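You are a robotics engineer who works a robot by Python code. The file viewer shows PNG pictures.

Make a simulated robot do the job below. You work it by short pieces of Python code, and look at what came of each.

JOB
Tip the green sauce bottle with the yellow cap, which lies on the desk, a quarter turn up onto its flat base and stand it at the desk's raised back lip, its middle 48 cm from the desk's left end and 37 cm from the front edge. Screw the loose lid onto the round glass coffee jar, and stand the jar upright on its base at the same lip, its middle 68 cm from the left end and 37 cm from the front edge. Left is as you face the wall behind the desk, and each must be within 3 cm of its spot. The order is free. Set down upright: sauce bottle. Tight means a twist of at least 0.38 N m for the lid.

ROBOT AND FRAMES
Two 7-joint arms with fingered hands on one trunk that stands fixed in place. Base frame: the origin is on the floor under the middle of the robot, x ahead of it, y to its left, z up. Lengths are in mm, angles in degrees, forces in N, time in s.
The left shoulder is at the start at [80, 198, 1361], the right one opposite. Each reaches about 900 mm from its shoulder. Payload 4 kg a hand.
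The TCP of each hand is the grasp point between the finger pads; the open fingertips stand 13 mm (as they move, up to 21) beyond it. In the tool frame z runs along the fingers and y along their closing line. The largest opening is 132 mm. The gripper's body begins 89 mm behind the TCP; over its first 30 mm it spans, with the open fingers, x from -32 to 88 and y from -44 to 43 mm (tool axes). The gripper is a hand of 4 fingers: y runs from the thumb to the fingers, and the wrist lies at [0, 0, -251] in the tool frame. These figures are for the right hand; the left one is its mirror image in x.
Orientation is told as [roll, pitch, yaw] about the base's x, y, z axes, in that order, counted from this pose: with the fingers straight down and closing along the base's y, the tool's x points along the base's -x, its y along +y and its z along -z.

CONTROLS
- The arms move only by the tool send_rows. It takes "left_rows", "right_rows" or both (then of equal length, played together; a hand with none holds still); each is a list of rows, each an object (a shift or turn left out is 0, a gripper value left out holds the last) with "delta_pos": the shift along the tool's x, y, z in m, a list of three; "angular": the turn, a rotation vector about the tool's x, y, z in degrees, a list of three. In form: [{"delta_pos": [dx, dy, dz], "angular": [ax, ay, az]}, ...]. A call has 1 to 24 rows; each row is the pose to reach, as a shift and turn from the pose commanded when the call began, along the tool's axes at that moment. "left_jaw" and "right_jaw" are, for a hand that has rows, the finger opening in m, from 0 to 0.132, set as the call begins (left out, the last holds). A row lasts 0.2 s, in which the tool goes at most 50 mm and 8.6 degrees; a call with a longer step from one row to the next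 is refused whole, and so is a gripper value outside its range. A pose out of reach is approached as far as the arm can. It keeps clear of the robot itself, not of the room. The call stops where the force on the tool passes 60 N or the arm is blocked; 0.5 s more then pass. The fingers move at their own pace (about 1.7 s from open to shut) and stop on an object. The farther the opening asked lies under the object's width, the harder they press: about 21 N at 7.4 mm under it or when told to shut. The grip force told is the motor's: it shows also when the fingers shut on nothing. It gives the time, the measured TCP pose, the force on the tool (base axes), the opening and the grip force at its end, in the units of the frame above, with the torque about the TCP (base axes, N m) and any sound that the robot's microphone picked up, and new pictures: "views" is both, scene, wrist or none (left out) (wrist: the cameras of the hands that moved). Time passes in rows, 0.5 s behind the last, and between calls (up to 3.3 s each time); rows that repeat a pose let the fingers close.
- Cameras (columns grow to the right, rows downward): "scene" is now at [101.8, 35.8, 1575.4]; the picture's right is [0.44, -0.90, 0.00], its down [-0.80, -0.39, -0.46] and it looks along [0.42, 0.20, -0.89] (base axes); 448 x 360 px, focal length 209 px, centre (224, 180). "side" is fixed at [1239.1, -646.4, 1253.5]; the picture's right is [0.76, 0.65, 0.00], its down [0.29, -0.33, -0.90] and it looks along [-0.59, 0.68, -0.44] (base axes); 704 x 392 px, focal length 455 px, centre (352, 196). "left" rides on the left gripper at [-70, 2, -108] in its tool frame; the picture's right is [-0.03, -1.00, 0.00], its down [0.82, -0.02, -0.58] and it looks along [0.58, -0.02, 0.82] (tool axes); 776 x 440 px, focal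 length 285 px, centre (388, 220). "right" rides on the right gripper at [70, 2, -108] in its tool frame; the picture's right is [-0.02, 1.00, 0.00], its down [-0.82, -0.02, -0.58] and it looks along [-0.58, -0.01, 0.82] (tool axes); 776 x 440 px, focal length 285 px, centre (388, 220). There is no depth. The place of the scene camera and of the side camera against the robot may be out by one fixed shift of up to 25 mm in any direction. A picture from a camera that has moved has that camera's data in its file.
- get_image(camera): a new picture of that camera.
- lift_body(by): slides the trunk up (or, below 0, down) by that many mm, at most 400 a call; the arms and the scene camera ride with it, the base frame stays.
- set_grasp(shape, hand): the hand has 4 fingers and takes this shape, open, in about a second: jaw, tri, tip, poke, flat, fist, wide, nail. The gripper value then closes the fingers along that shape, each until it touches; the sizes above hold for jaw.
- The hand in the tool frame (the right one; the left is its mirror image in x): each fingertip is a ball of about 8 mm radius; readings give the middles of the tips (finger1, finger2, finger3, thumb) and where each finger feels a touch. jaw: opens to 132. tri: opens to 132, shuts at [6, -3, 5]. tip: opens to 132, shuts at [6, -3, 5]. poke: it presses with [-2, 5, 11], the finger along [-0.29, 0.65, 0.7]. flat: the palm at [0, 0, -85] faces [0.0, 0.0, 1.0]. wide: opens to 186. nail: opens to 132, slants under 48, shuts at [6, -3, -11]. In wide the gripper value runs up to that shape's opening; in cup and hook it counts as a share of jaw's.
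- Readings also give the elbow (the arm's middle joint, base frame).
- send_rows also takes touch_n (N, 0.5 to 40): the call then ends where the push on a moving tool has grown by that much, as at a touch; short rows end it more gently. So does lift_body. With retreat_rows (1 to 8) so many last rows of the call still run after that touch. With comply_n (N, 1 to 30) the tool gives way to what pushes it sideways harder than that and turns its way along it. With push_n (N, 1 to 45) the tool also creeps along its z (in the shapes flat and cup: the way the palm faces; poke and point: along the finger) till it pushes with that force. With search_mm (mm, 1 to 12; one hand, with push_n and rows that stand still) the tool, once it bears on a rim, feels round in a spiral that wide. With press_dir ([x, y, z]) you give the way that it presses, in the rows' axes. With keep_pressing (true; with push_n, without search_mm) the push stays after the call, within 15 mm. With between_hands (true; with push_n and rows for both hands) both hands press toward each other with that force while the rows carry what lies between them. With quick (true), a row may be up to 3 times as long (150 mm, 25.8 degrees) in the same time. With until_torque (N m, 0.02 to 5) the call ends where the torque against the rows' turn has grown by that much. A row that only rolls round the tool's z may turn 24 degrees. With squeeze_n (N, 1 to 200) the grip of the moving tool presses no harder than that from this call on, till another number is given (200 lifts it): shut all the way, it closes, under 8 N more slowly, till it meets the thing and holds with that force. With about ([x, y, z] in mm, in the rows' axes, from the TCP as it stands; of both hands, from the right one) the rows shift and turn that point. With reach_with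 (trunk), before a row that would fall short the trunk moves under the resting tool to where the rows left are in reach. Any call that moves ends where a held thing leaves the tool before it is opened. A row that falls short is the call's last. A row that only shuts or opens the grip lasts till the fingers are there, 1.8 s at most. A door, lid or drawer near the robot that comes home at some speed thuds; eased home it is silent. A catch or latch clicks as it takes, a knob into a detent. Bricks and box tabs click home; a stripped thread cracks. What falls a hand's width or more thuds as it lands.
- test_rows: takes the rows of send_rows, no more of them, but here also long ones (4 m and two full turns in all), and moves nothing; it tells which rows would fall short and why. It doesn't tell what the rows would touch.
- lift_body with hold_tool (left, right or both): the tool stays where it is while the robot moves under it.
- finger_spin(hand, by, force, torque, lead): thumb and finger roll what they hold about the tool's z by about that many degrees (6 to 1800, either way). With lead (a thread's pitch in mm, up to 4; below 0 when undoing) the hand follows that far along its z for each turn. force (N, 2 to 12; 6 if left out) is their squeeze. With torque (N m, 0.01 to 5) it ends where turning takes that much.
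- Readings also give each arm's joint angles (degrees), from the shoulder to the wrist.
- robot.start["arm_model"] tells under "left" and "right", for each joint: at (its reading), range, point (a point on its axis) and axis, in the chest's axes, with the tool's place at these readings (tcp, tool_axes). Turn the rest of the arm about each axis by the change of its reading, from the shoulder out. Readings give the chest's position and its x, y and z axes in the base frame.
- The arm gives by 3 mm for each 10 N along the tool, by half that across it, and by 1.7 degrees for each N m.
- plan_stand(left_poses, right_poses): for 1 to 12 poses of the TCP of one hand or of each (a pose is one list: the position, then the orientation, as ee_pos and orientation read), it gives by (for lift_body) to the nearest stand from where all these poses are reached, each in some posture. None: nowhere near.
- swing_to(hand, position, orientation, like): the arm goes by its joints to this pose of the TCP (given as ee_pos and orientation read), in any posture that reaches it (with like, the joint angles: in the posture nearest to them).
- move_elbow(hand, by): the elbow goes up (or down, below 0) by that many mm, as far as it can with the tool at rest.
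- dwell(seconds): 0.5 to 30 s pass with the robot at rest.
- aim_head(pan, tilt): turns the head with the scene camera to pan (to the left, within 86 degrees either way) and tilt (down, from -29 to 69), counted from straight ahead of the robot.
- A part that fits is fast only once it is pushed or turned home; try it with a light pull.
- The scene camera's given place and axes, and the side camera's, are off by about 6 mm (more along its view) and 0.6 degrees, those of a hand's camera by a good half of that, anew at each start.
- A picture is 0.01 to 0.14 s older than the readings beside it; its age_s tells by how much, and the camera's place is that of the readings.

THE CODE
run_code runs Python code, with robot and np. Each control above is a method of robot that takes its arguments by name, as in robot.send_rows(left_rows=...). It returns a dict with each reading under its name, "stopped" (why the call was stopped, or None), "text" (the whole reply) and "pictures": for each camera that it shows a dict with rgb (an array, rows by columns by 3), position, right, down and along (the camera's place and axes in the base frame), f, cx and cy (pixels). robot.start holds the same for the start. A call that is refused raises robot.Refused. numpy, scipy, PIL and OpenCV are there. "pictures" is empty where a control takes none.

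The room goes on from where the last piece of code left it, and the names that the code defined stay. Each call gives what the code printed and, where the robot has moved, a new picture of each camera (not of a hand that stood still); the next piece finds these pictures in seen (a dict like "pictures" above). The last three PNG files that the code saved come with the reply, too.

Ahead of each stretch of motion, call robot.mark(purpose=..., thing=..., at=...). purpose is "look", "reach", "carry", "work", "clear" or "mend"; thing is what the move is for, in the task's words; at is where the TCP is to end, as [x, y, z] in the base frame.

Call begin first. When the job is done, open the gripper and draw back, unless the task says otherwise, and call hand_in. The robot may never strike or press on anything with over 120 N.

Request:
begin()

```text
The code runs in /workdir/runs/start0.
time_s: 0.0
left_ee_pos: [345.3, 493.7, 1010.7]
left_orientation: [0.0, 0.1, 0.0]
left_ft_force: [0.0, 0.1, -0.1]
left_wrist_torque: [-0.01, 0.02, -0.01]
left_opening: 131.9
left_gripper_force: 0.1
left_shape: jaw
left_fingertips: [[-17.8, 73.9, 4.5], [18.1, 73.8, 4.9], [17.0, -73.8, 4.8], [-17.4, -73.4, 4.8]]
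left_joint angles: [48.2, -18.7, 79.2, 57.5, 105.8, 163.9, 147.6]
left_elbow: [152.6, 280.8, 1148.9]
right_ee_pos: [306.9, -87.5, 1012.4]
right_orientation: [0.0, 0.0, 0.0]
right_ft_force: [0.6, 0.5, 0.4]
right_wrist_torque: [-0.02, 0.02, 0.01]
right_opening: 132.1
right_gripper_force: 0.2
right_shape: jaw
right_fingertips: [[17.8, 74.0, 4.8], [-17.9, 74.0, 6.2], [-17.7, -74.7, 5.1], [18.2, -74.0, 4.6]]
right_joint angles: [-26.1, -61.6, 90.2, 89.5, 105.8, 163.9, 41.9]
right_elbow: [49.6, -213.4, 1150.8]
trunk travel left (down, up): [-770.0, 70.0]
chest position: [0.8, 1.4, 1361.1]
chest axes: [[1.0, 0.0004, -0.0009], [-0.0004, 1.0, -0.0008], [0.0009, 0.0008, 1.0]]
head pan, tilt: [26.1, 62.3]
at 0 s; pictures: scene, right, left, side
```

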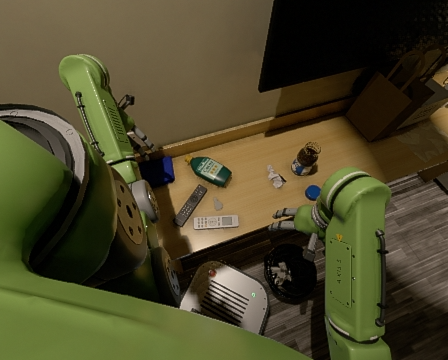

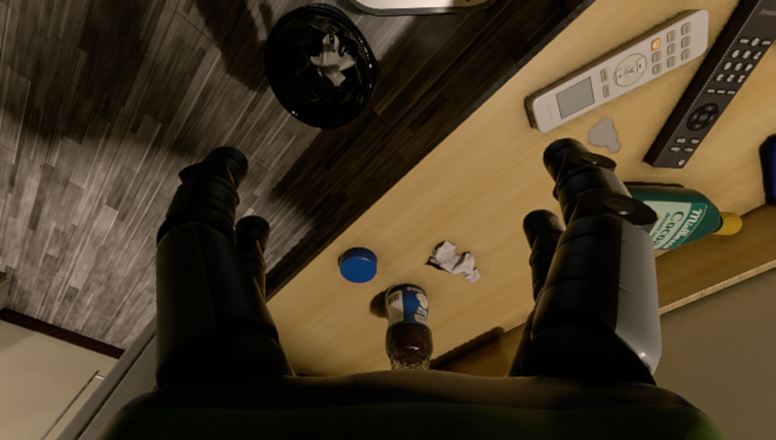

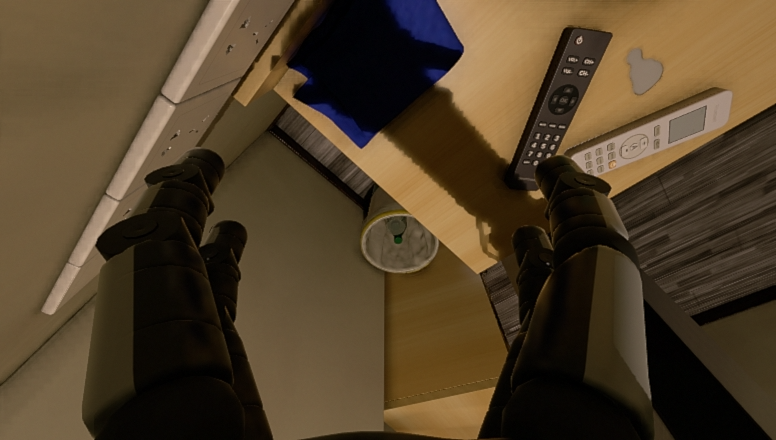

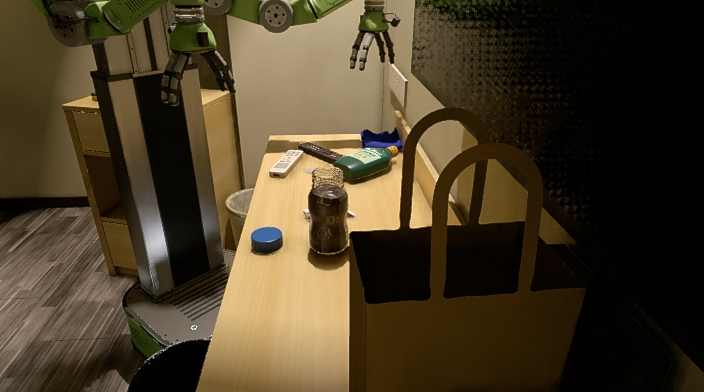

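```python
from PIL import Image
import cv2
print(robot.start.keys())
P=robot.start['pictures']
for k,v in P.items():
    print(k,{a:(b if a!='rgb' else b.shape) for a,b in v.items()})
print(robot.start['arm_model'])
def save(p,name,box=None,s=3,gamma=1.0):
    im=p['rgb'] if isinstance(p,dict) else p
    if box: im=im[box[1]:box[3],box[0]:box[2]]
    im=(255*(im/255.)**gamma).astype(np.uint8)
    im=cv2.resize(im,None,fx=s,fy=s,interpolation=cv2.INTER_CUBIC)
    Image.fromarray(im).save(name)
save(P['scene'],'a.png',s=3,gamma=0.7)
save(P['side'],'b.png',s=2,gamma=0.7)
save(P['right'],'c.png',s=2,gamma=0.7)
```

```text
dict_keys(['stopped', 'text', 'time_s', 'left_ee_pos', 'left_orientation', 'left_ft_force', 'left_wrist_torque', 'left_opening', 'left_gripper_force', 'left_shape', 'left_fingertips', 'left_joint angles', 'left_elbow', 'right_ee_pos', 'right_orientation', 'right_ft_force', 'right_wrist_torque', 'right_opening', 'right_gripper_force', 'right_shape', 'right_fingertips', 'right_joint angles', 'right_elbow', 'trunk travel left (down, up)', 'chest position', 'chest axes', 'head pan, tilt', 'pictures', 'arm_model'])
scene {'position': array([ 101.8,   35.8, 1575.4]), 'right': array([ 4.408e-01, -8.976e-01,  3.000e-04]), 'down': array([-0.7951, -0.3906, -0.4639]), 'along': array([ 0.4165,  0.2042, -0.8859]), 'f': 208.7, 'cx': 224.0, 'cy': 180.0, 'age_s': 0.095, 'rgb': (360, 448, 3)}
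right {'position': array([ 235.6,  -84.4, 1118.7]), 'right': array([2.600e-02, 9.997e-01, 4.000e-04]), 'down': array([ 0.8168, -0.0216,  0.5765]), 'along': array([ 0.5764, -0.0147, -0.817 ]), 'f': 285.1, 'cx': 388.0, 'cy': 220.0, 'age_s': 0.088, 'rgb': (440, 776, 3)}
left {'position': array([ 415.1,  495.6, 1118.8]), 'right': array([ 0.0255, -0.9997,  0.0011]), 'down': array([-0.8155, -0.0202,  0.5784]), 'along': array([-0.5781, -0.0157, -0.8158]), 'f': 285.1, 'cx': 388.0, 'cy': 220.0, 'age_s': 0.09, 'rgb': (440, 776, 3)}
side {'position': array([1239.1, -646.4, 1253.5]), 'right': array([0.7568, 0.6537, 0.    ]), 'down': array([ 0.2872, -0.3325, -0.8983]), 'along': array([-0.5872,  0.6798, -0.4394]), 'f': 455.3, 'cx': 352.0, 'cy': 196.0, 'age_s': 0.105, 'rgb': (392, 704, 3)}
{'left': {'at': [48.19, -18.66, 79.17, 57.53, 105.82, 163.86, 147.63], 'range': [[-107.0, 107.0], [-66.0, 124.0], [-26.0, 95.0], [2.0, 147.0], [-164.0, 164.0], [-164.0, 164.0], [-172.0, 172.0]], 'point': [[78.6, 196.4, 100.4], [78.7, 196.5, 0.4], [43.1, 156.5, -158.8], [152.4, 278.8, -209.9], [221.1, 355.6, -195.7], [343.1, 492.0, -97.9], [343.2, 492.1, -167.9]], 'axis': [[-0.0009, -0.0008, 1.0], [0.7454, -0.6666, 0.0002], [0.7454, -0.6666, 0.0002], [0.7454, -0.6666, 0.0002], [-0.5879, -0.6575, -0.4712], [-0.7319, -0.464, 0.4991], [-0.0009, -0.0009, 1.0]], 'slides': [False, False, False, False, False, False, False], 'tcp': [343.3, 492.2, -349.3], 'tool_axes': [[-1.0, 0.0001, -0.0009], [0.0001, 1.0, 0.0009], [0.0009, 0.0009, -1.0]]}, 'right': {'at': [-26.06, -61.63, 90.17, 89.54, 105.84, 163.87, 41.88], 'range': [[-107.0, 107.0], [-66.0, 124.0], [-26.0, 95.0], [2.0, 147.0], [-164.0, 164.0], [-164.0, 164.0], [-172.0, 172.0]], 'point': [[78.6, -198.7, 100.1], [78.7, -198.6, 0.1], [-53.9, -263.5, -79.9],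 [46.7, -214.2, -210.1], [139.3, -168.9, -195.8], [303.7, -88.6, -98.0], [303.8, -88.5, -168.0]], 'axis': [[0.0009, 0.0008, -1.0], [0.4393, -0.8983, -0.0003], [0.4393, -0.8983, -0.0003], [0.4393, -0.8983, -0.0003], [0.7922, 0.3873, 0.4716], [0.6453, 0.5788, -0.4986], [0.0013, 0.0012, -1.0]], 'slides': [False, False, False, False, False, False, False], 'tcp': [304.0, -88.3, -349.3], 'tool_axes': [[-1.0, -0.0002, -0.0013], [-0.0002, 1.0, 0.0012], [0.0013, 0.0012, -1.0]]}}
at 0 s; pictures: a.png, b.png, c.png
```

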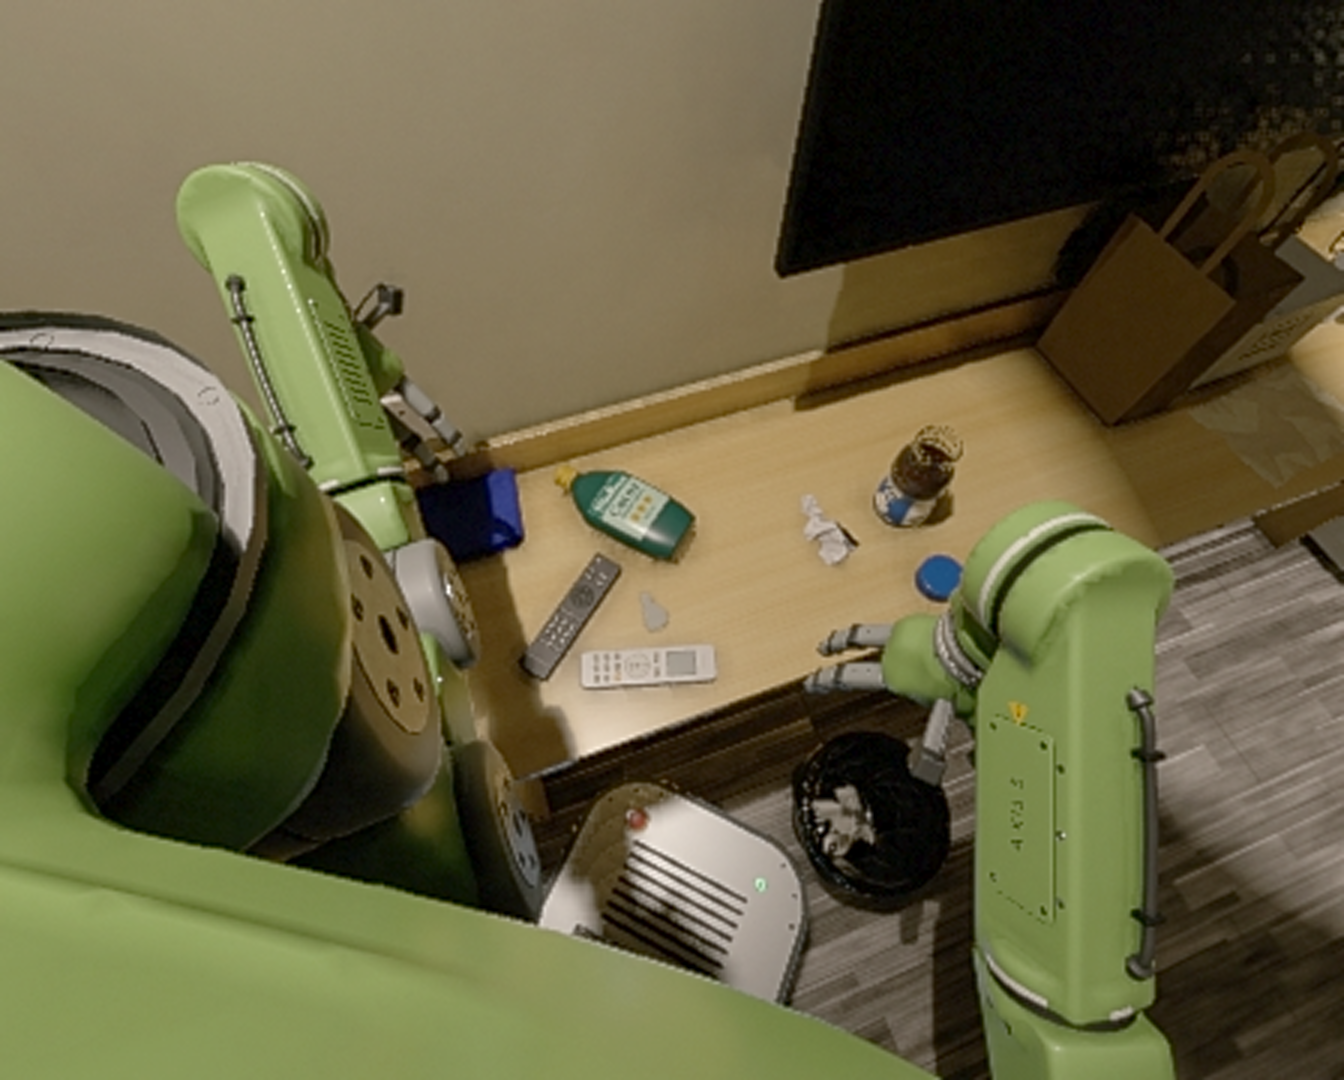

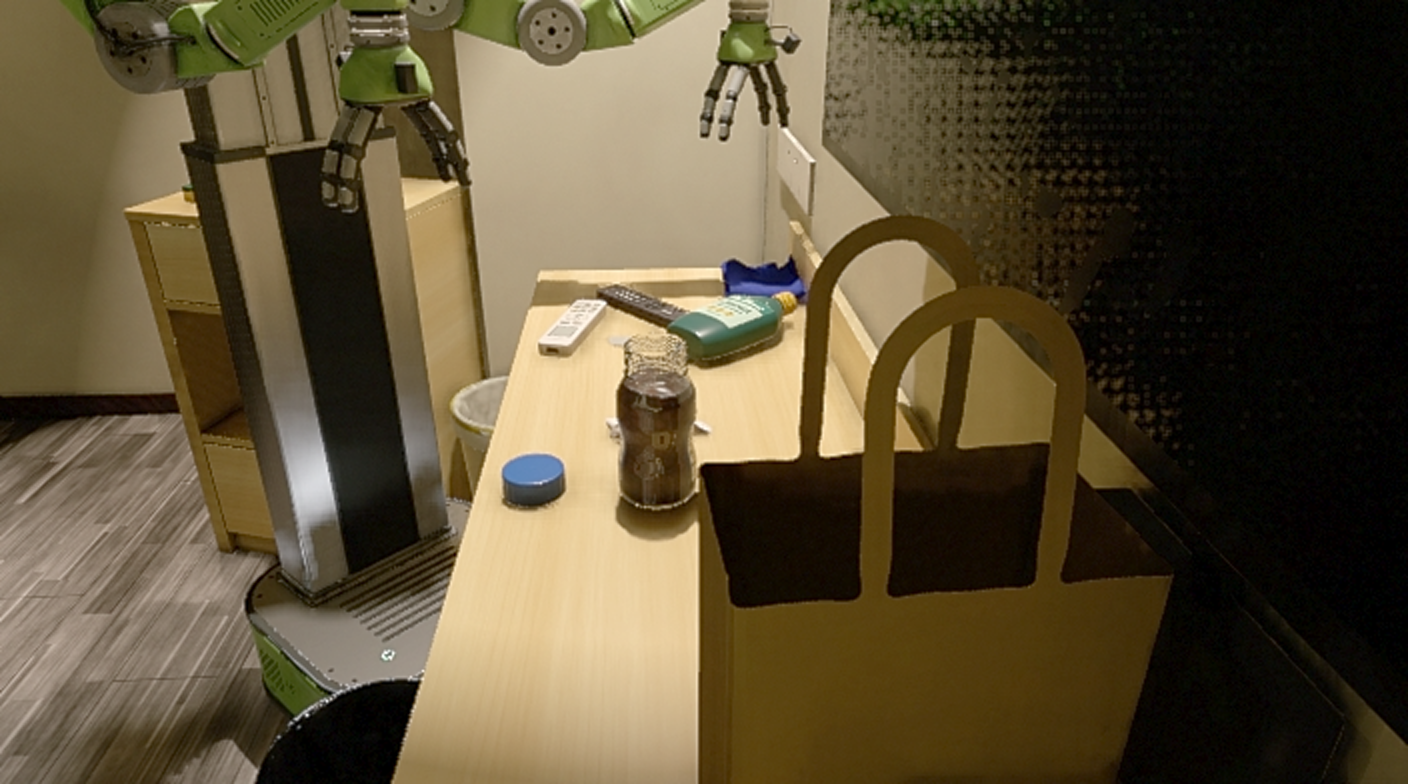

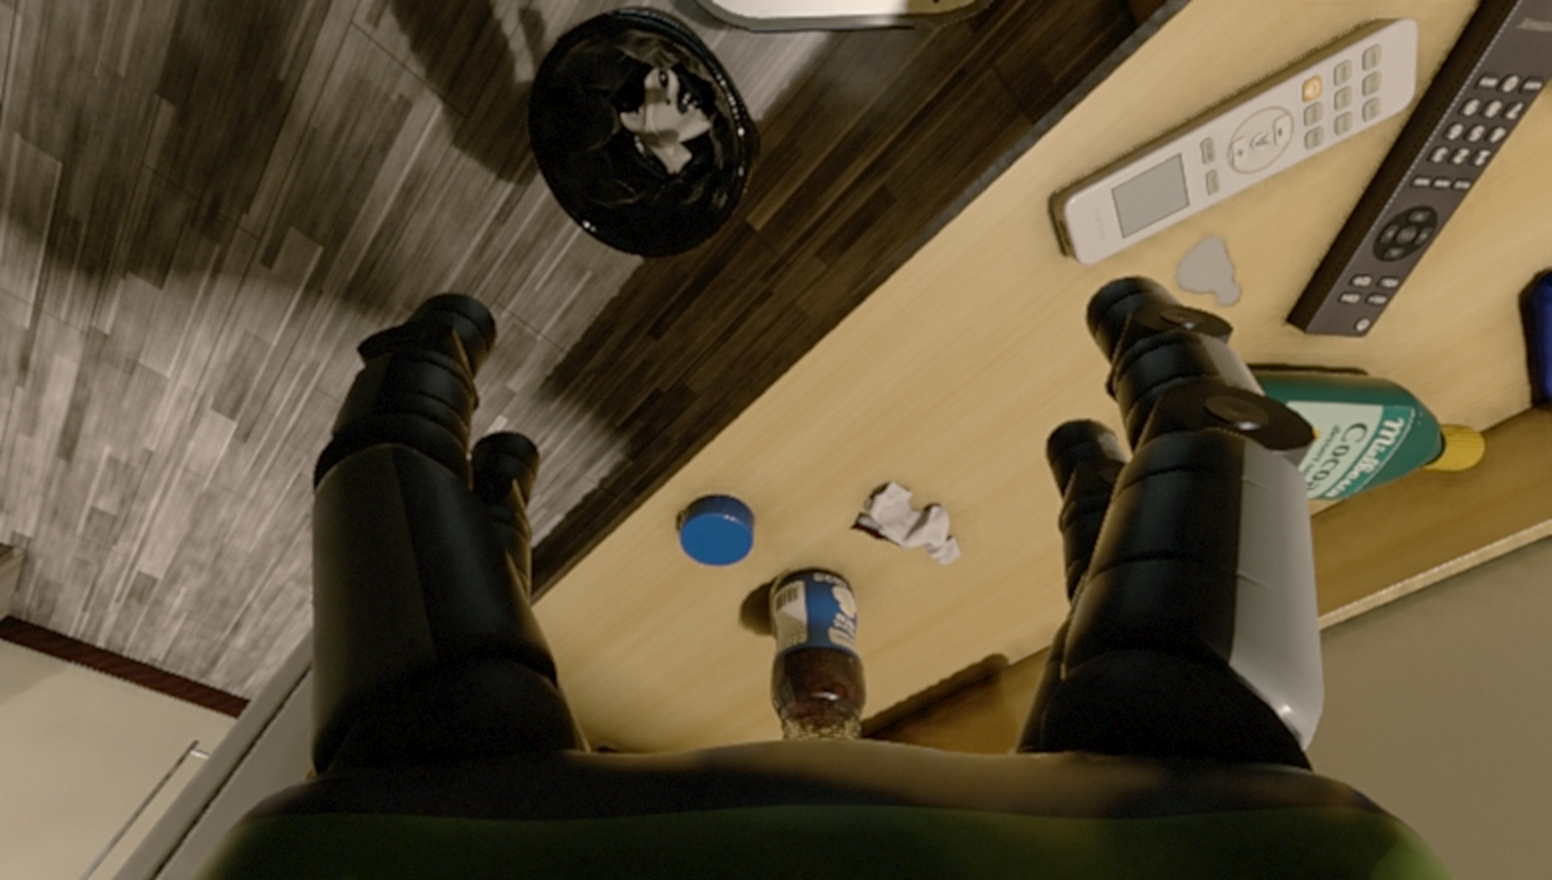

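```python
def ray(p,u,v):
    d=np.array(p['along'])+np.array(p['right'])*(u-p['cx'])/p['f']+np.array(p['down'])*(v-p['cy'])/p['f']
    return np.array(p['position'],float),d/np.linalg.norm(d)
def tri(obs):
    A=np.zeros((3,3));b=np.zeros(3)
    rs=[ray(*o) for o in obs]
    for o,d in rs:
        M=np.eye(3)-np.outer(d,d);A+=M;b+=M@o
    x=np.linalg.solve(A,b)
    return x,[round(float(np.linalg.norm(np.cross(x-o,d))),1) for o,d in rs]
def onz(p,u,v,z):
    o,d=ray(p,u,v);return o+d*(z-o[2])/d[2]
def proj(p,X):
    X=np.array(X,float)-p['position']
    w=X@p['along']
    return np.stack([p['cx']+p['f']*(X@p['right'])/w,p['cy']+p['f']*(X@p['down'])/w],-1)
def zoom(p,name,box,s=6,gamma=0.7,step=10,pts=None):
    im=p['rgb'][box[1]:box[3],box[0]:box[2]]
    im=(255*(im/255.)**gamma).astype(np.uint8)
    im=cv2.resize(im,None,fx=s,fy=s,interpolation=cv2.INTER_CUBIC).copy()
    # continuous coords: pixel i spans i..i+1
    for x in range((box[0]//step+1)*step,box[2],step):
        X=int((x-box[0])*s);cv2.line(im,(X,0),(X,8),(255,255,0),1);cv2.putText(im,str(x),(X-12,20),0,0.4,(255,255,0),1)
    for y in range((box[1]//step+1)*step,box[3],step):
        Y=int((y-box[1])*s);cv2.line(im,(0,Y),(8,Y),(255,255,0),1);cv2.putText(im,str(y),(10,Y+4),0,0.4,(255,255,0),1)
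    if pts is not None:
        for q in np.array(pts).reshape(-1,2):
            cv2.circle(im,(int((q[0]-box[0])*s),int((q[1]-box[1])*s)),2,(255,0,0),-1)
    Image.fromarray(im).save(name)
zoom(P['scene'],'a.png',(130,120,350,280),s=6)
zoom(P['side'],'b.png',(230,100,450,280),s=6)
zoom(P['left'],'c.png',(200,0,776,320),s=2,step=20)
```

```text
at 0 s; pictures: a.png, b.png, c.png
```

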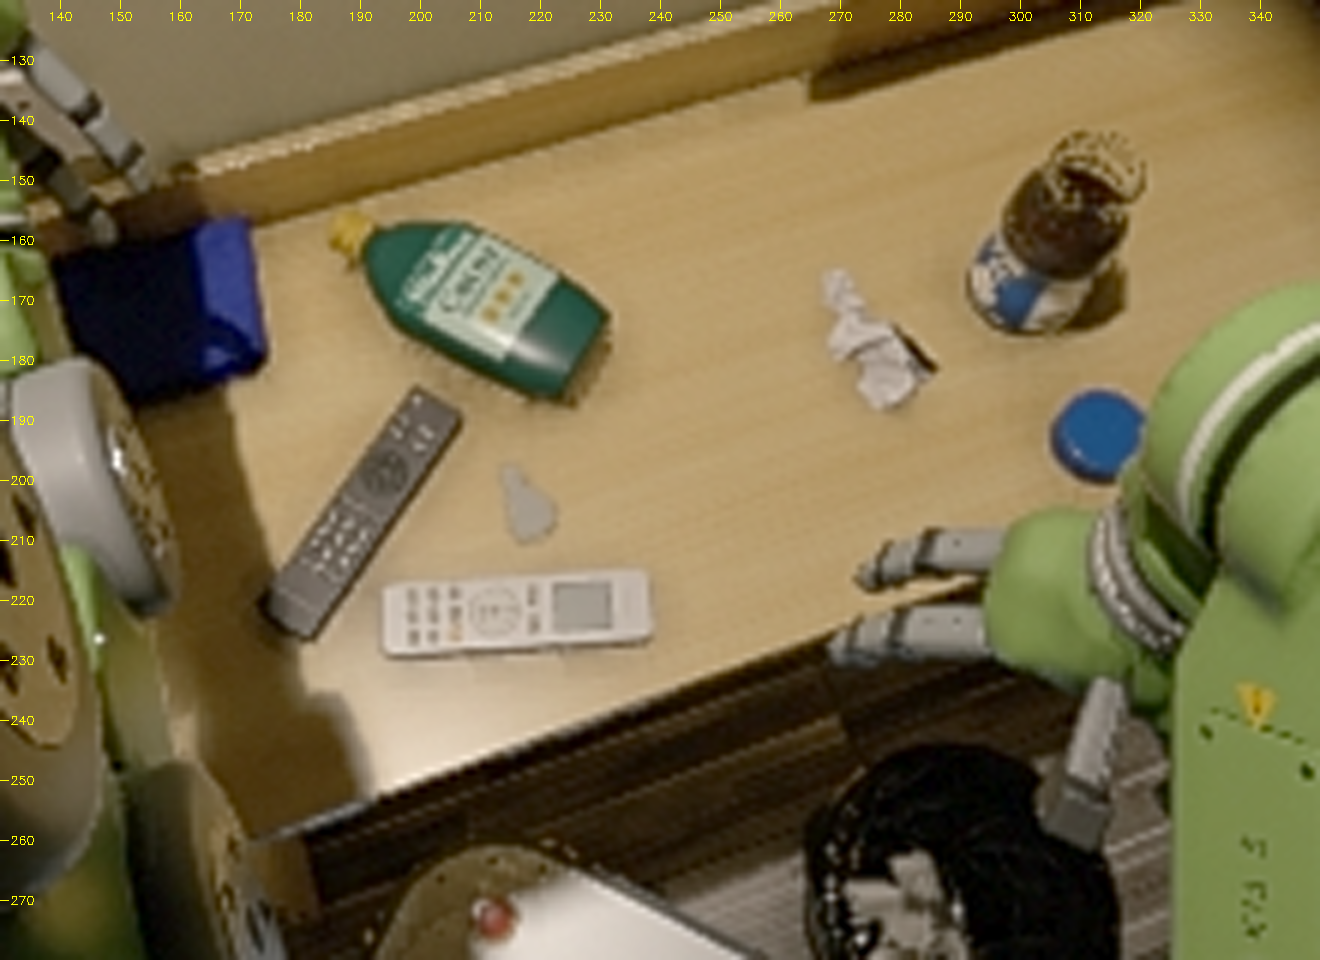

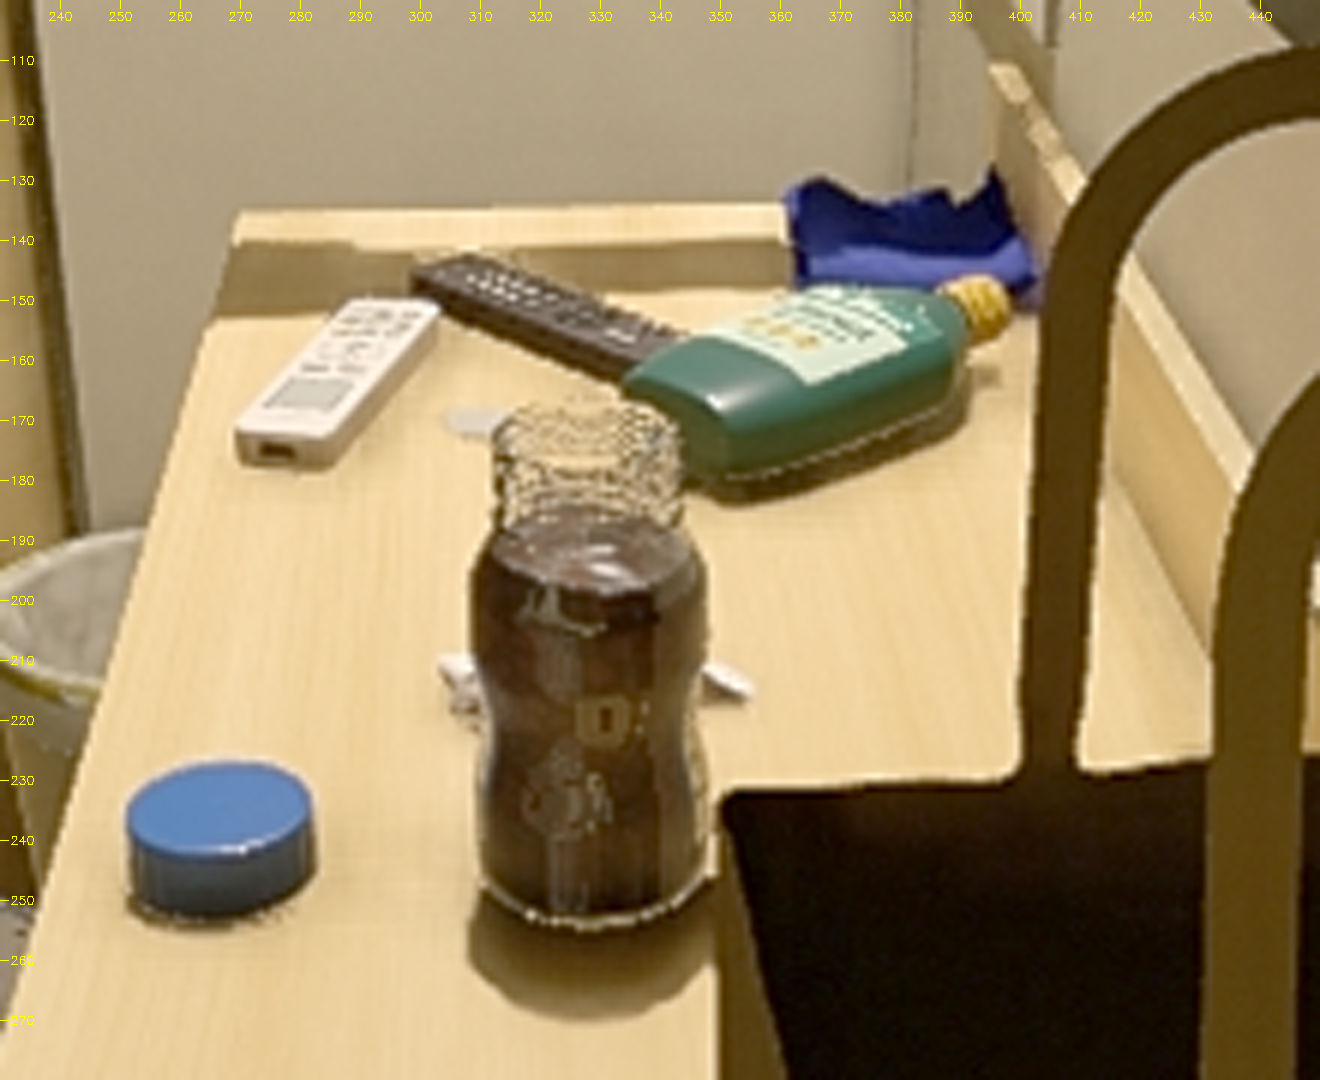

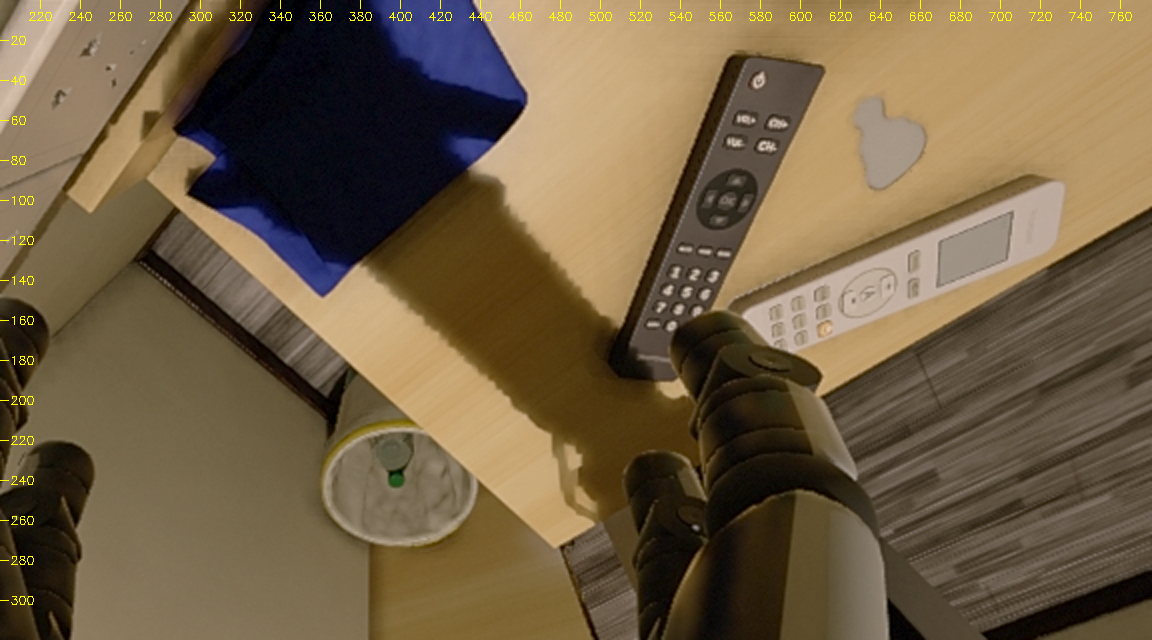

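```python
np.set_printoptions(precision=1,suppress=True)
L,R,S,D=P['left'],P['right'],P['scene'],P['side']
F={'power':dict(L=(579,40),R=(681,162.5),S=(199.7,186.8)),
'orange':dict(L=(612.5,164),R=(656,44),S=(206,225.5)),
'disp':dict(L=(687.5,124),R=(575,97.5),S=(227,221),D=(281.7,165.3)),
'stain':dict(L=(647,73),R=(603,134),S=(218.3,205.5)),
'corner':dict(L=(478,273.5),D=(270,135.2)),
'lid':dict(R=(358.3,268.5),D=(266.7,234.7),S=(313.5,192)),
'cap':dict(R=(731,223.5),S=(188.5,159),D=(393,151)),
}
C=dict(L=L,R=R,S=S,D=D)
for k,f in F.items():
    print(k,tri([(C[c],*uv) for c,uv in f.items()]))
    ks=list(f)
    for i in range(len(ks)):
        for j in range(i+1,len(ks)):
            print('    ',ks[i],ks[j],tri([(C[c],*f[c]) for c in (ks[i],ks[j])]))
zoom(R,'a.png',(320,220,500,380),s=7)
zoom(R,'b.png',(500,0,776,320),s=4,step=20)
```

```text
power (array([402. , 298.1, 770.5]), [1.0, 2.8, 3.2])
     L R (array([400.7, 296.6, 769.1]), [0.8, 0.8])
     L S (array([402.4, 299.1, 774.8]), [0.9, 0.9])
     R S (array([404.6, 302.2, 764.6]), [2.4, 2.4])
orange (array([266.4, 195.5, 770.3]), [0.6, 2.2, 2.7])
     L R (array([264.9, 195. , 769.3]), [0.5, 0.5])
     L S (array([267.6, 196.4, 772. ]), [1.3, 1.3])
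     R S (array([266.7, 195.5, 770.2]), [2.4, 2.4])
disp (array([317.3, 127.4, 769.5]), [2.2, 2.6, 5.1, 5.9])
     L R (array([317.3, 128.9, 768.7]), [2.0, 2.0])
     L S (array([320.5, 130.4, 771.2]), [0.8, 0.8])
     L D (array([316.2, 123.6, 767.3]), [3.0, 3.0])
     R S (array([318.5, 130. , 769.2]), [3.2, 3.2])
     R D (array([313.7, 125.6, 769.9]), [2.8, 2.8])
     S D (array([318.1, 125.7, 771. ]), [5.3, 5.3])
stain (array([369.1, 193.7, 749.9]), [1.6, 3.2, 1.8])
     L R (array([368.3, 193.2, 749.3]), [2.3, 2.3])
     L S (array([370.6, 194. , 751.2]), [0.1, 0.1])
     R S (array([368.7, 194.5, 748.8]), [2.4, 2.4])
corner (array([ 30.4, 317.2, 744.9]), [1.7, 1.7])
     L D (array([ 30.4, 317.2, 744.9]), [1.7, 1.7])
lid (array([ 585.3, -146.2,  772.1]), [4.9, 7.4, 8.9])
     R D (array([ 578.8, -146.6,  770. ]), [3.4, 3.4])
     R S (array([ 618.6, -151. ,  732.7]), [0.8, 0.8])
     D S (array([ 588.2, -148.4,  775.2]), [7.5, 7.5])
cap (array([495.3, 408.5, 780. ]), [3.4, 5.5, 6.0])
     R S (array([496.6, 410.6, 782. ]), [3.4, 3.4])
     R D (array([492.4, 408.7, 778.1]), [3.8, 3.8])
     S D (array([497.2, 406.7, 779.5]), [5.4, 5.4])
at 0 s; pictures: a.png, b.png
```

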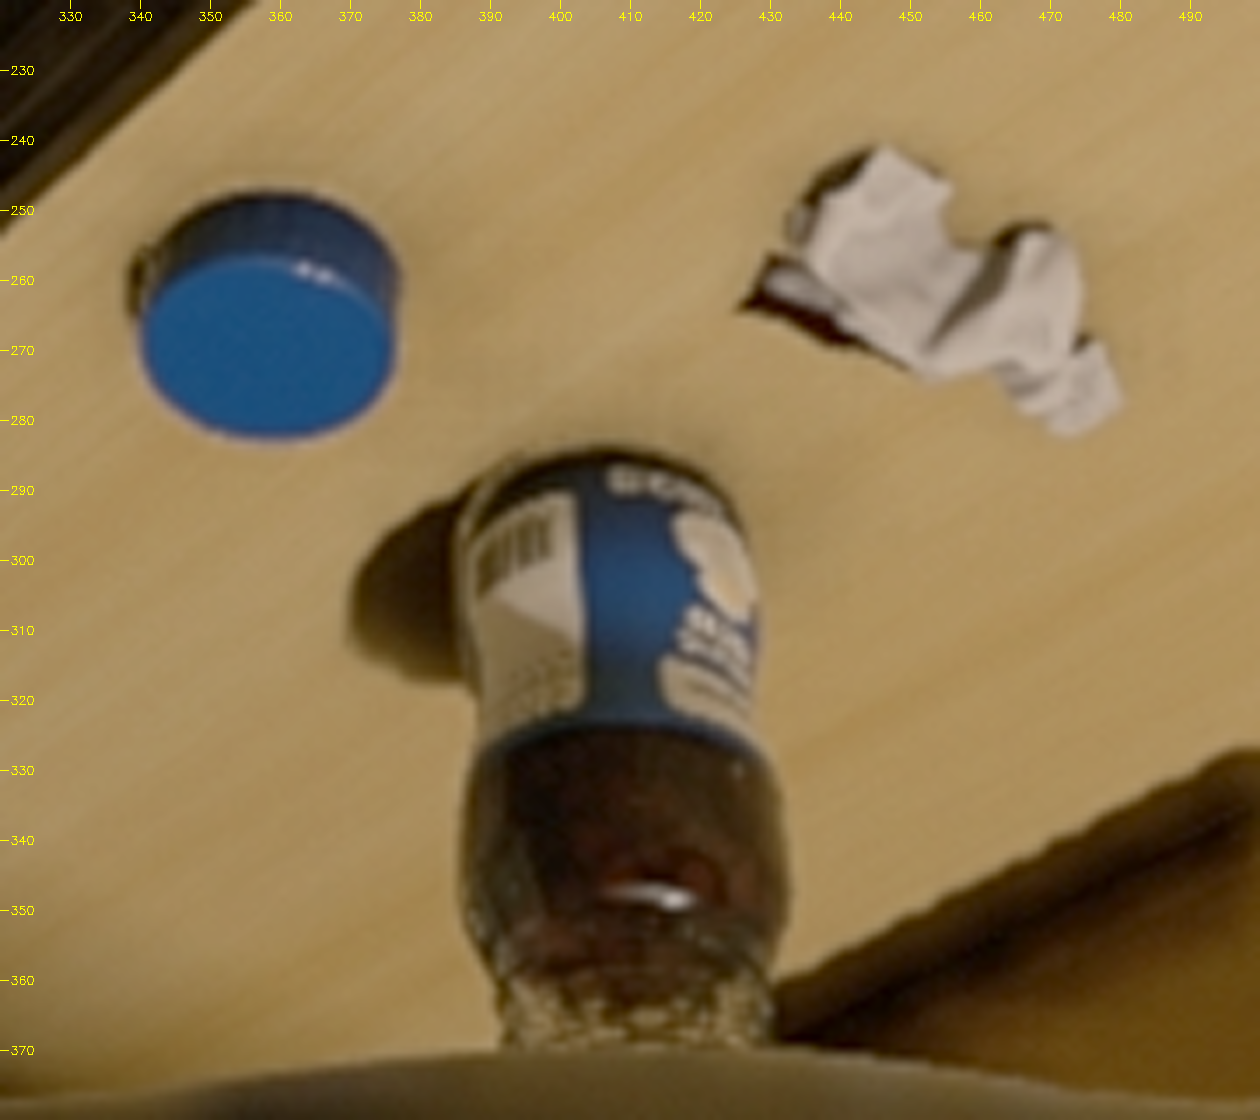

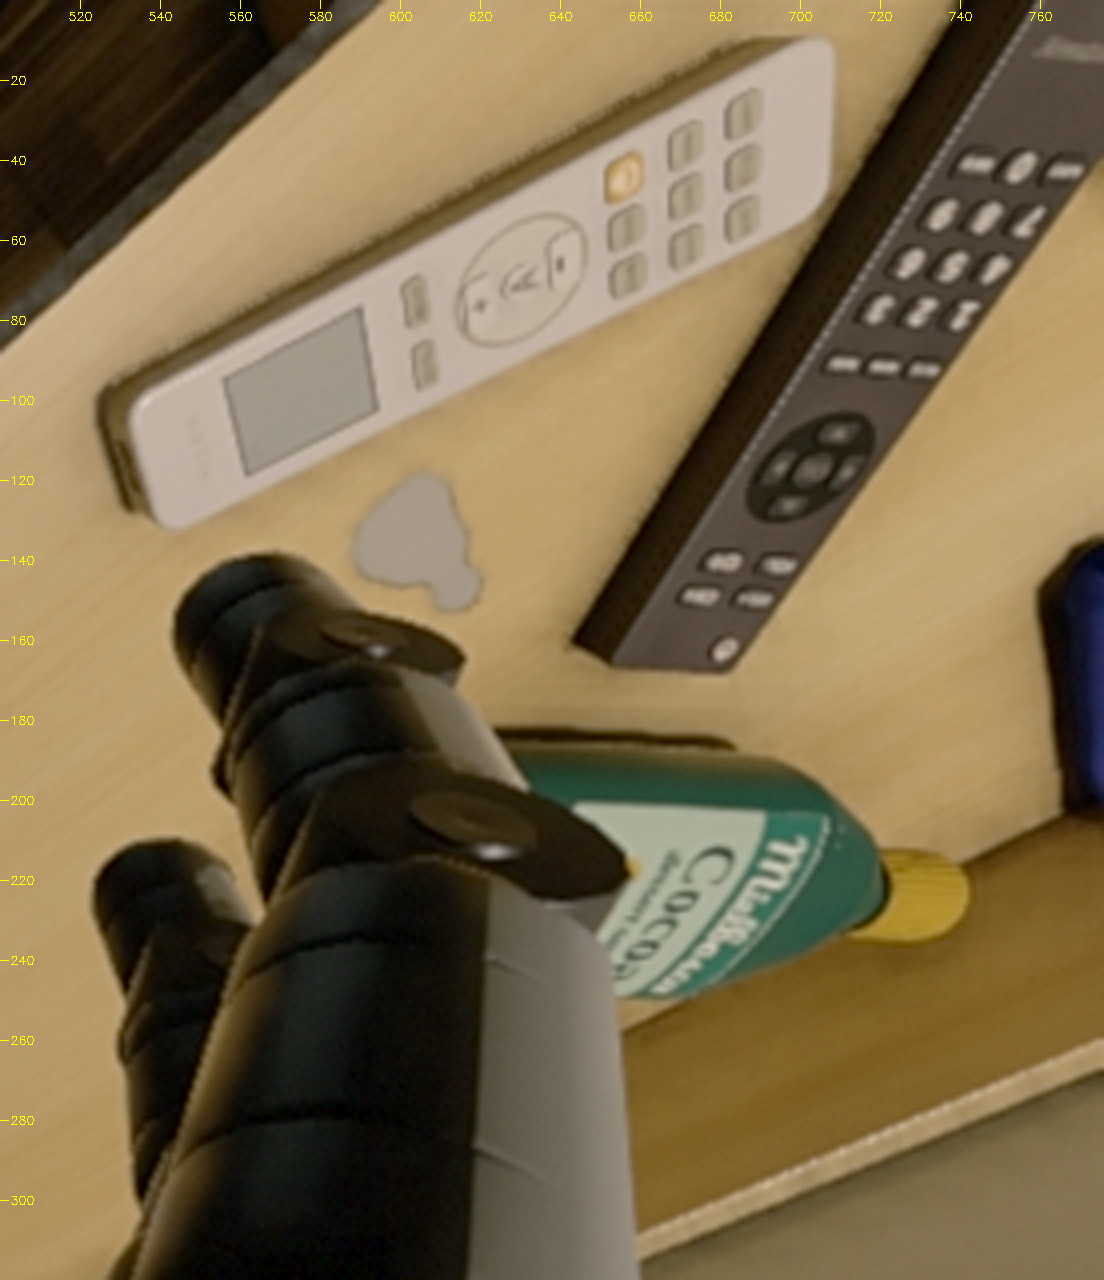

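```python
Z=749
for c,pts in dict(L=[(478,273.5),(610,198),(776,104),(275,90),(377,181.5)],R=[(594.5,0),(500,88),(320,253.5),(356,220),(765,203),(656,258)],D=[(270,135.2),(230,277),(361,134),(432,211)],S=[(193.5,252.5),(268,225.5),(173,158),(264,132)]).items():
    for uv in pts: print(c,uv,onz(C[c],*uv,Z))
def ortho(p,z,x0=-50,x1=1050,y0=-450,y1=750,s=1.0,gamma=0.7):
    xs=np.arange(x1,x0,-1/s);ys=np.arange(y1,y0,-1/s)
    X,Y=np.meshgrid(xs,ys,indexing='ij')
    uv=proj(p,np.stack([X,Y,np.full_like(X,z)],-1)).astype(np.float32)-0.5
    im=cv2.remap(p['rgb'],uv[...,0],uv[...,1],cv2.INTER_CUBIC)
    im=(255*(im/255.)**gamma).astype(np.uint8).copy()
    for x in range(int(np.ceil(x0/100))*100,x1,100):
        cv2.line(im,(0,int((x1-x)*s)),(im.shape[1],int((x1-x)*s)),(0,255,255),1);cv2.putText(im,str(x),(2,int((x1-x)*s)-2),0,0.45,(255,0,0),1)
    for y in range(int(np.ceil(y0/100))*100,y1,100):
        cv2.line(im,(int((y1-y)*s),0),(int((y1-y)*s),im.shape[0]),(0,255,255),1);cv2.putText(im,str(y),(int((y1-y)*s)+2,12),0,0.45,(255,0,0),1)
    return im
Image.fromarray(ortho(S,Z)).save('a.png');Image.fromarray(ortho(D,Z)).save('b.png')
```

```text
L (478, 273.5) [ 36.8 320.3 749. ]
L (610, 198) [202.  154.6 749. ]
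L (776, 104) [340.6  13.6 749. ]
L (275, 90) [341.  629.1 749. ]
L (377, 181.5) [221.1 506.2 749. ]
R (594.5, 0) [225.3 128.4 749. ]
R (500, 88) [306.7  48.  749. ]
R (320, 253.5) [ 564.3 -210.5  749. ]
R (356, 220) [ 495.1 -141.8  749. ]
R (765, 203) [479.8 484.2 749. ]
R (656, 258) [590.3 376.4 749. ]
D (270, 135.2) [ 35.9 311.4 749. ]
D (230, 277) [ 617.  -271.3  749. ]
D (361, 134) [266.4 527.8 749. ]
D (432, 211) [760.7 196.6 749. ]
S (193.5, 252.5) [161.7 193.4 749. ]
S (268, 225.5) [383.2 -23.  749. ]
S (173, 158) [489.4 494.6 749. ]
S (264, 132) [827.1 165.2 749. ]
at 0 s; pictures: a.png, b.png
```

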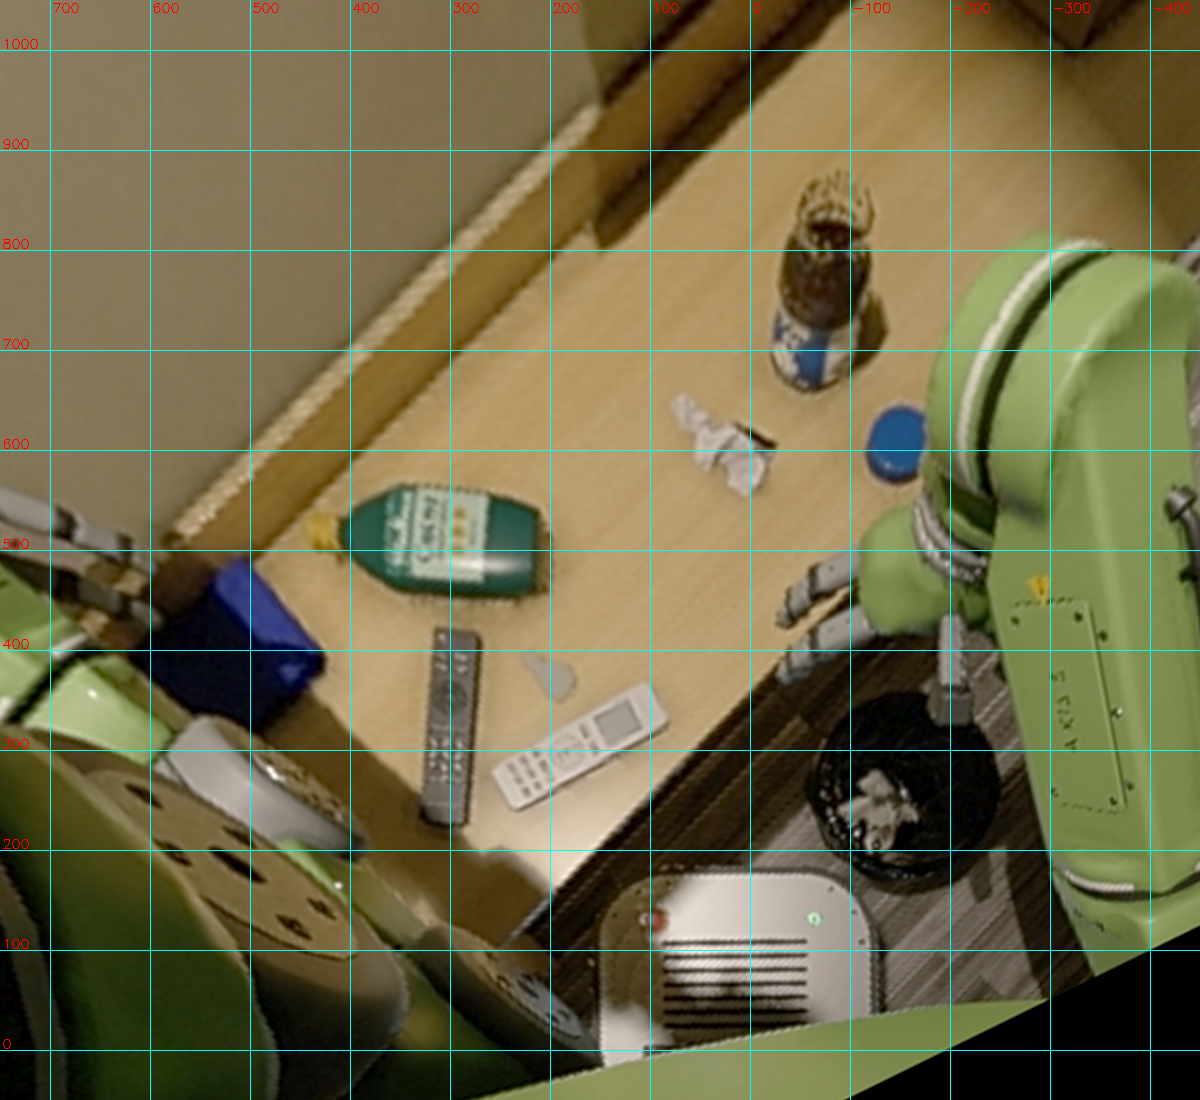

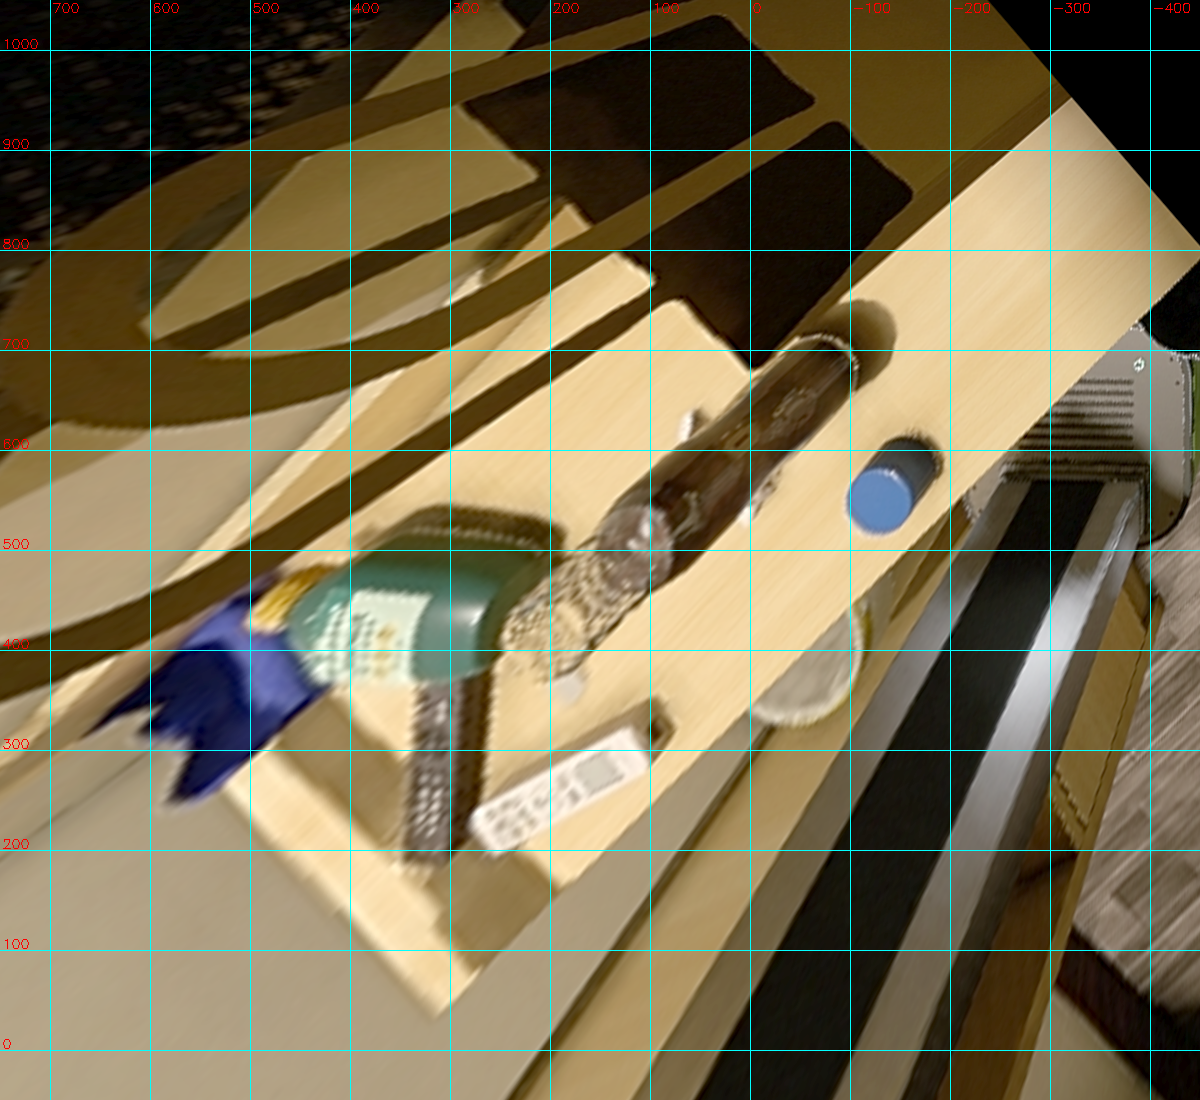

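```python
from scipy.spatial.transform import Rotation as Rot
from scipy.optimize import least_squares
U=np.array([1,-1,0])/2**.5;V=np.array([1,1,0])/2**.5;O=np.array([35,319.5,0])
def uvz(X): X=np.array(X)-O;return np.array([X@U,X@V,X[2]])
def xyz(u,v,z): return O+u*U+v*V+np.array([0,0,z])
x,e=tri([(S,260,91.5),(D,412,71)]);print('TV corner',x,e,uvz(x))
x,e=tri([(L,246,106),(D,395,111)]);print('lip top front-left',x,e,uvz(x))
x,e=tri([(L,233.5,96),(D,399,110)]);print('lip top back-left',x,e,uvz(x))
x,e=tri([(S,312.5,148),(D,328,173)]);print('jar mouth',x,e,uvz(x))
zoom(S,'a.png',(230,0,448,160),s=6,gamma=0.45)
zoom(D,'b.png',(330,0,600,260),s=4,gamma=0.45,step=20)
zoom(D,'c.png',(0,0,420,130),s=3,gamma=0.6,step=20)
AM=robot.start['arm_model']
CH=np.array(robot.start['chest position']);CA=np.array(robot.start['chest axes'])
def fk(h,q,chest=None,full=False):
    m=AM[h];Rm=np.eye(3);t=np.zeros(3);pts=[]
    for i in range(7):
        a=np.array(m['axis'][i]);a=a/np.linalg.norm(a);p=np.array(m['point'][i])
        pts.append(Rm@p+t)
        Ri=Rot.from_rotvec(a*np.radians(q[i]-m['at'][i])).as_matrix()
        t=t+Rm@(p-Ri@p);Rm=Rm@Ri
    c=CH if chest is None else np.array(chest)
    pos=CA.T@(Rm@np.array(m['tcp'])+t)+c
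    Rt=CA.T@Rm@np.array(m['tool_axes']).T
    if full: return pos,Rt,[CA.T@p+c for p in pts]
    return pos,Rt
R0=np.diag([-1.,1,-1])
def ori2R(o): return Rot.from_euler('xyz',o,degrees=True).as_matrix()@R0
def R2ori(Rm): return Rot.from_matrix(Rm@R0.T).as_euler('xyz',degrees=True)
for h in('left','right'):
    print(fk(h,AM[h]['at'],full=True))
```

```text
TV corner [ 695.4  186.7 1073.1] [8.2, 8.2] [ 560.9  373.  1073.1]
lip top front-left [337.4 632.3 822.1] [3.5, 3.5] [ -7.3 435.  822.1]
lip top back-left [347.8 640.3 826. ] [2.9, 2.9] [ -5.7 448.1 826. ]
jar mouth [684.6 -64.2 913.3] [7.6, 7.6] [730.7 188.  913.3]
(array([ 343.6,  493.5, 1011.1]), array([[-1., -0., -0.],
       [-0.,  1.,  0.],
       [-0.,  0., -1.]]), [array([  79.4,  197.9, 1461.3]), array([  79.4,  197.9, 1361.3]), array([  43.7,  157.8, 1202.1]), array([ 152.9,  280.1, 1150.8]), array([ 221.6,  356.9, 1164.9]), array([ 343.6,  493.5, 1262.5]), array([ 343.7,  493.5, 1192.5])])
(array([ 304.5,  -87.1, 1011.6]), array([[-1., -0.,  0.],
       [-0.,  1.,  0.],
       [-0.,  0., -1.]]), [array([  79.6, -197.2, 1461.3]), array([  79.6, -197.2, 1361.3]), array([ -53.1, -262.2, 1281.5]), array([  47.4, -212.9, 1151.1]), array([ 140. , -167.6, 1165.3]), array([ 304.4,  -87.2, 1262.9]), array([ 304.5,  -87.1, 1192.9])])
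at 0 s; pictures: a.png, b.png, c.png
```

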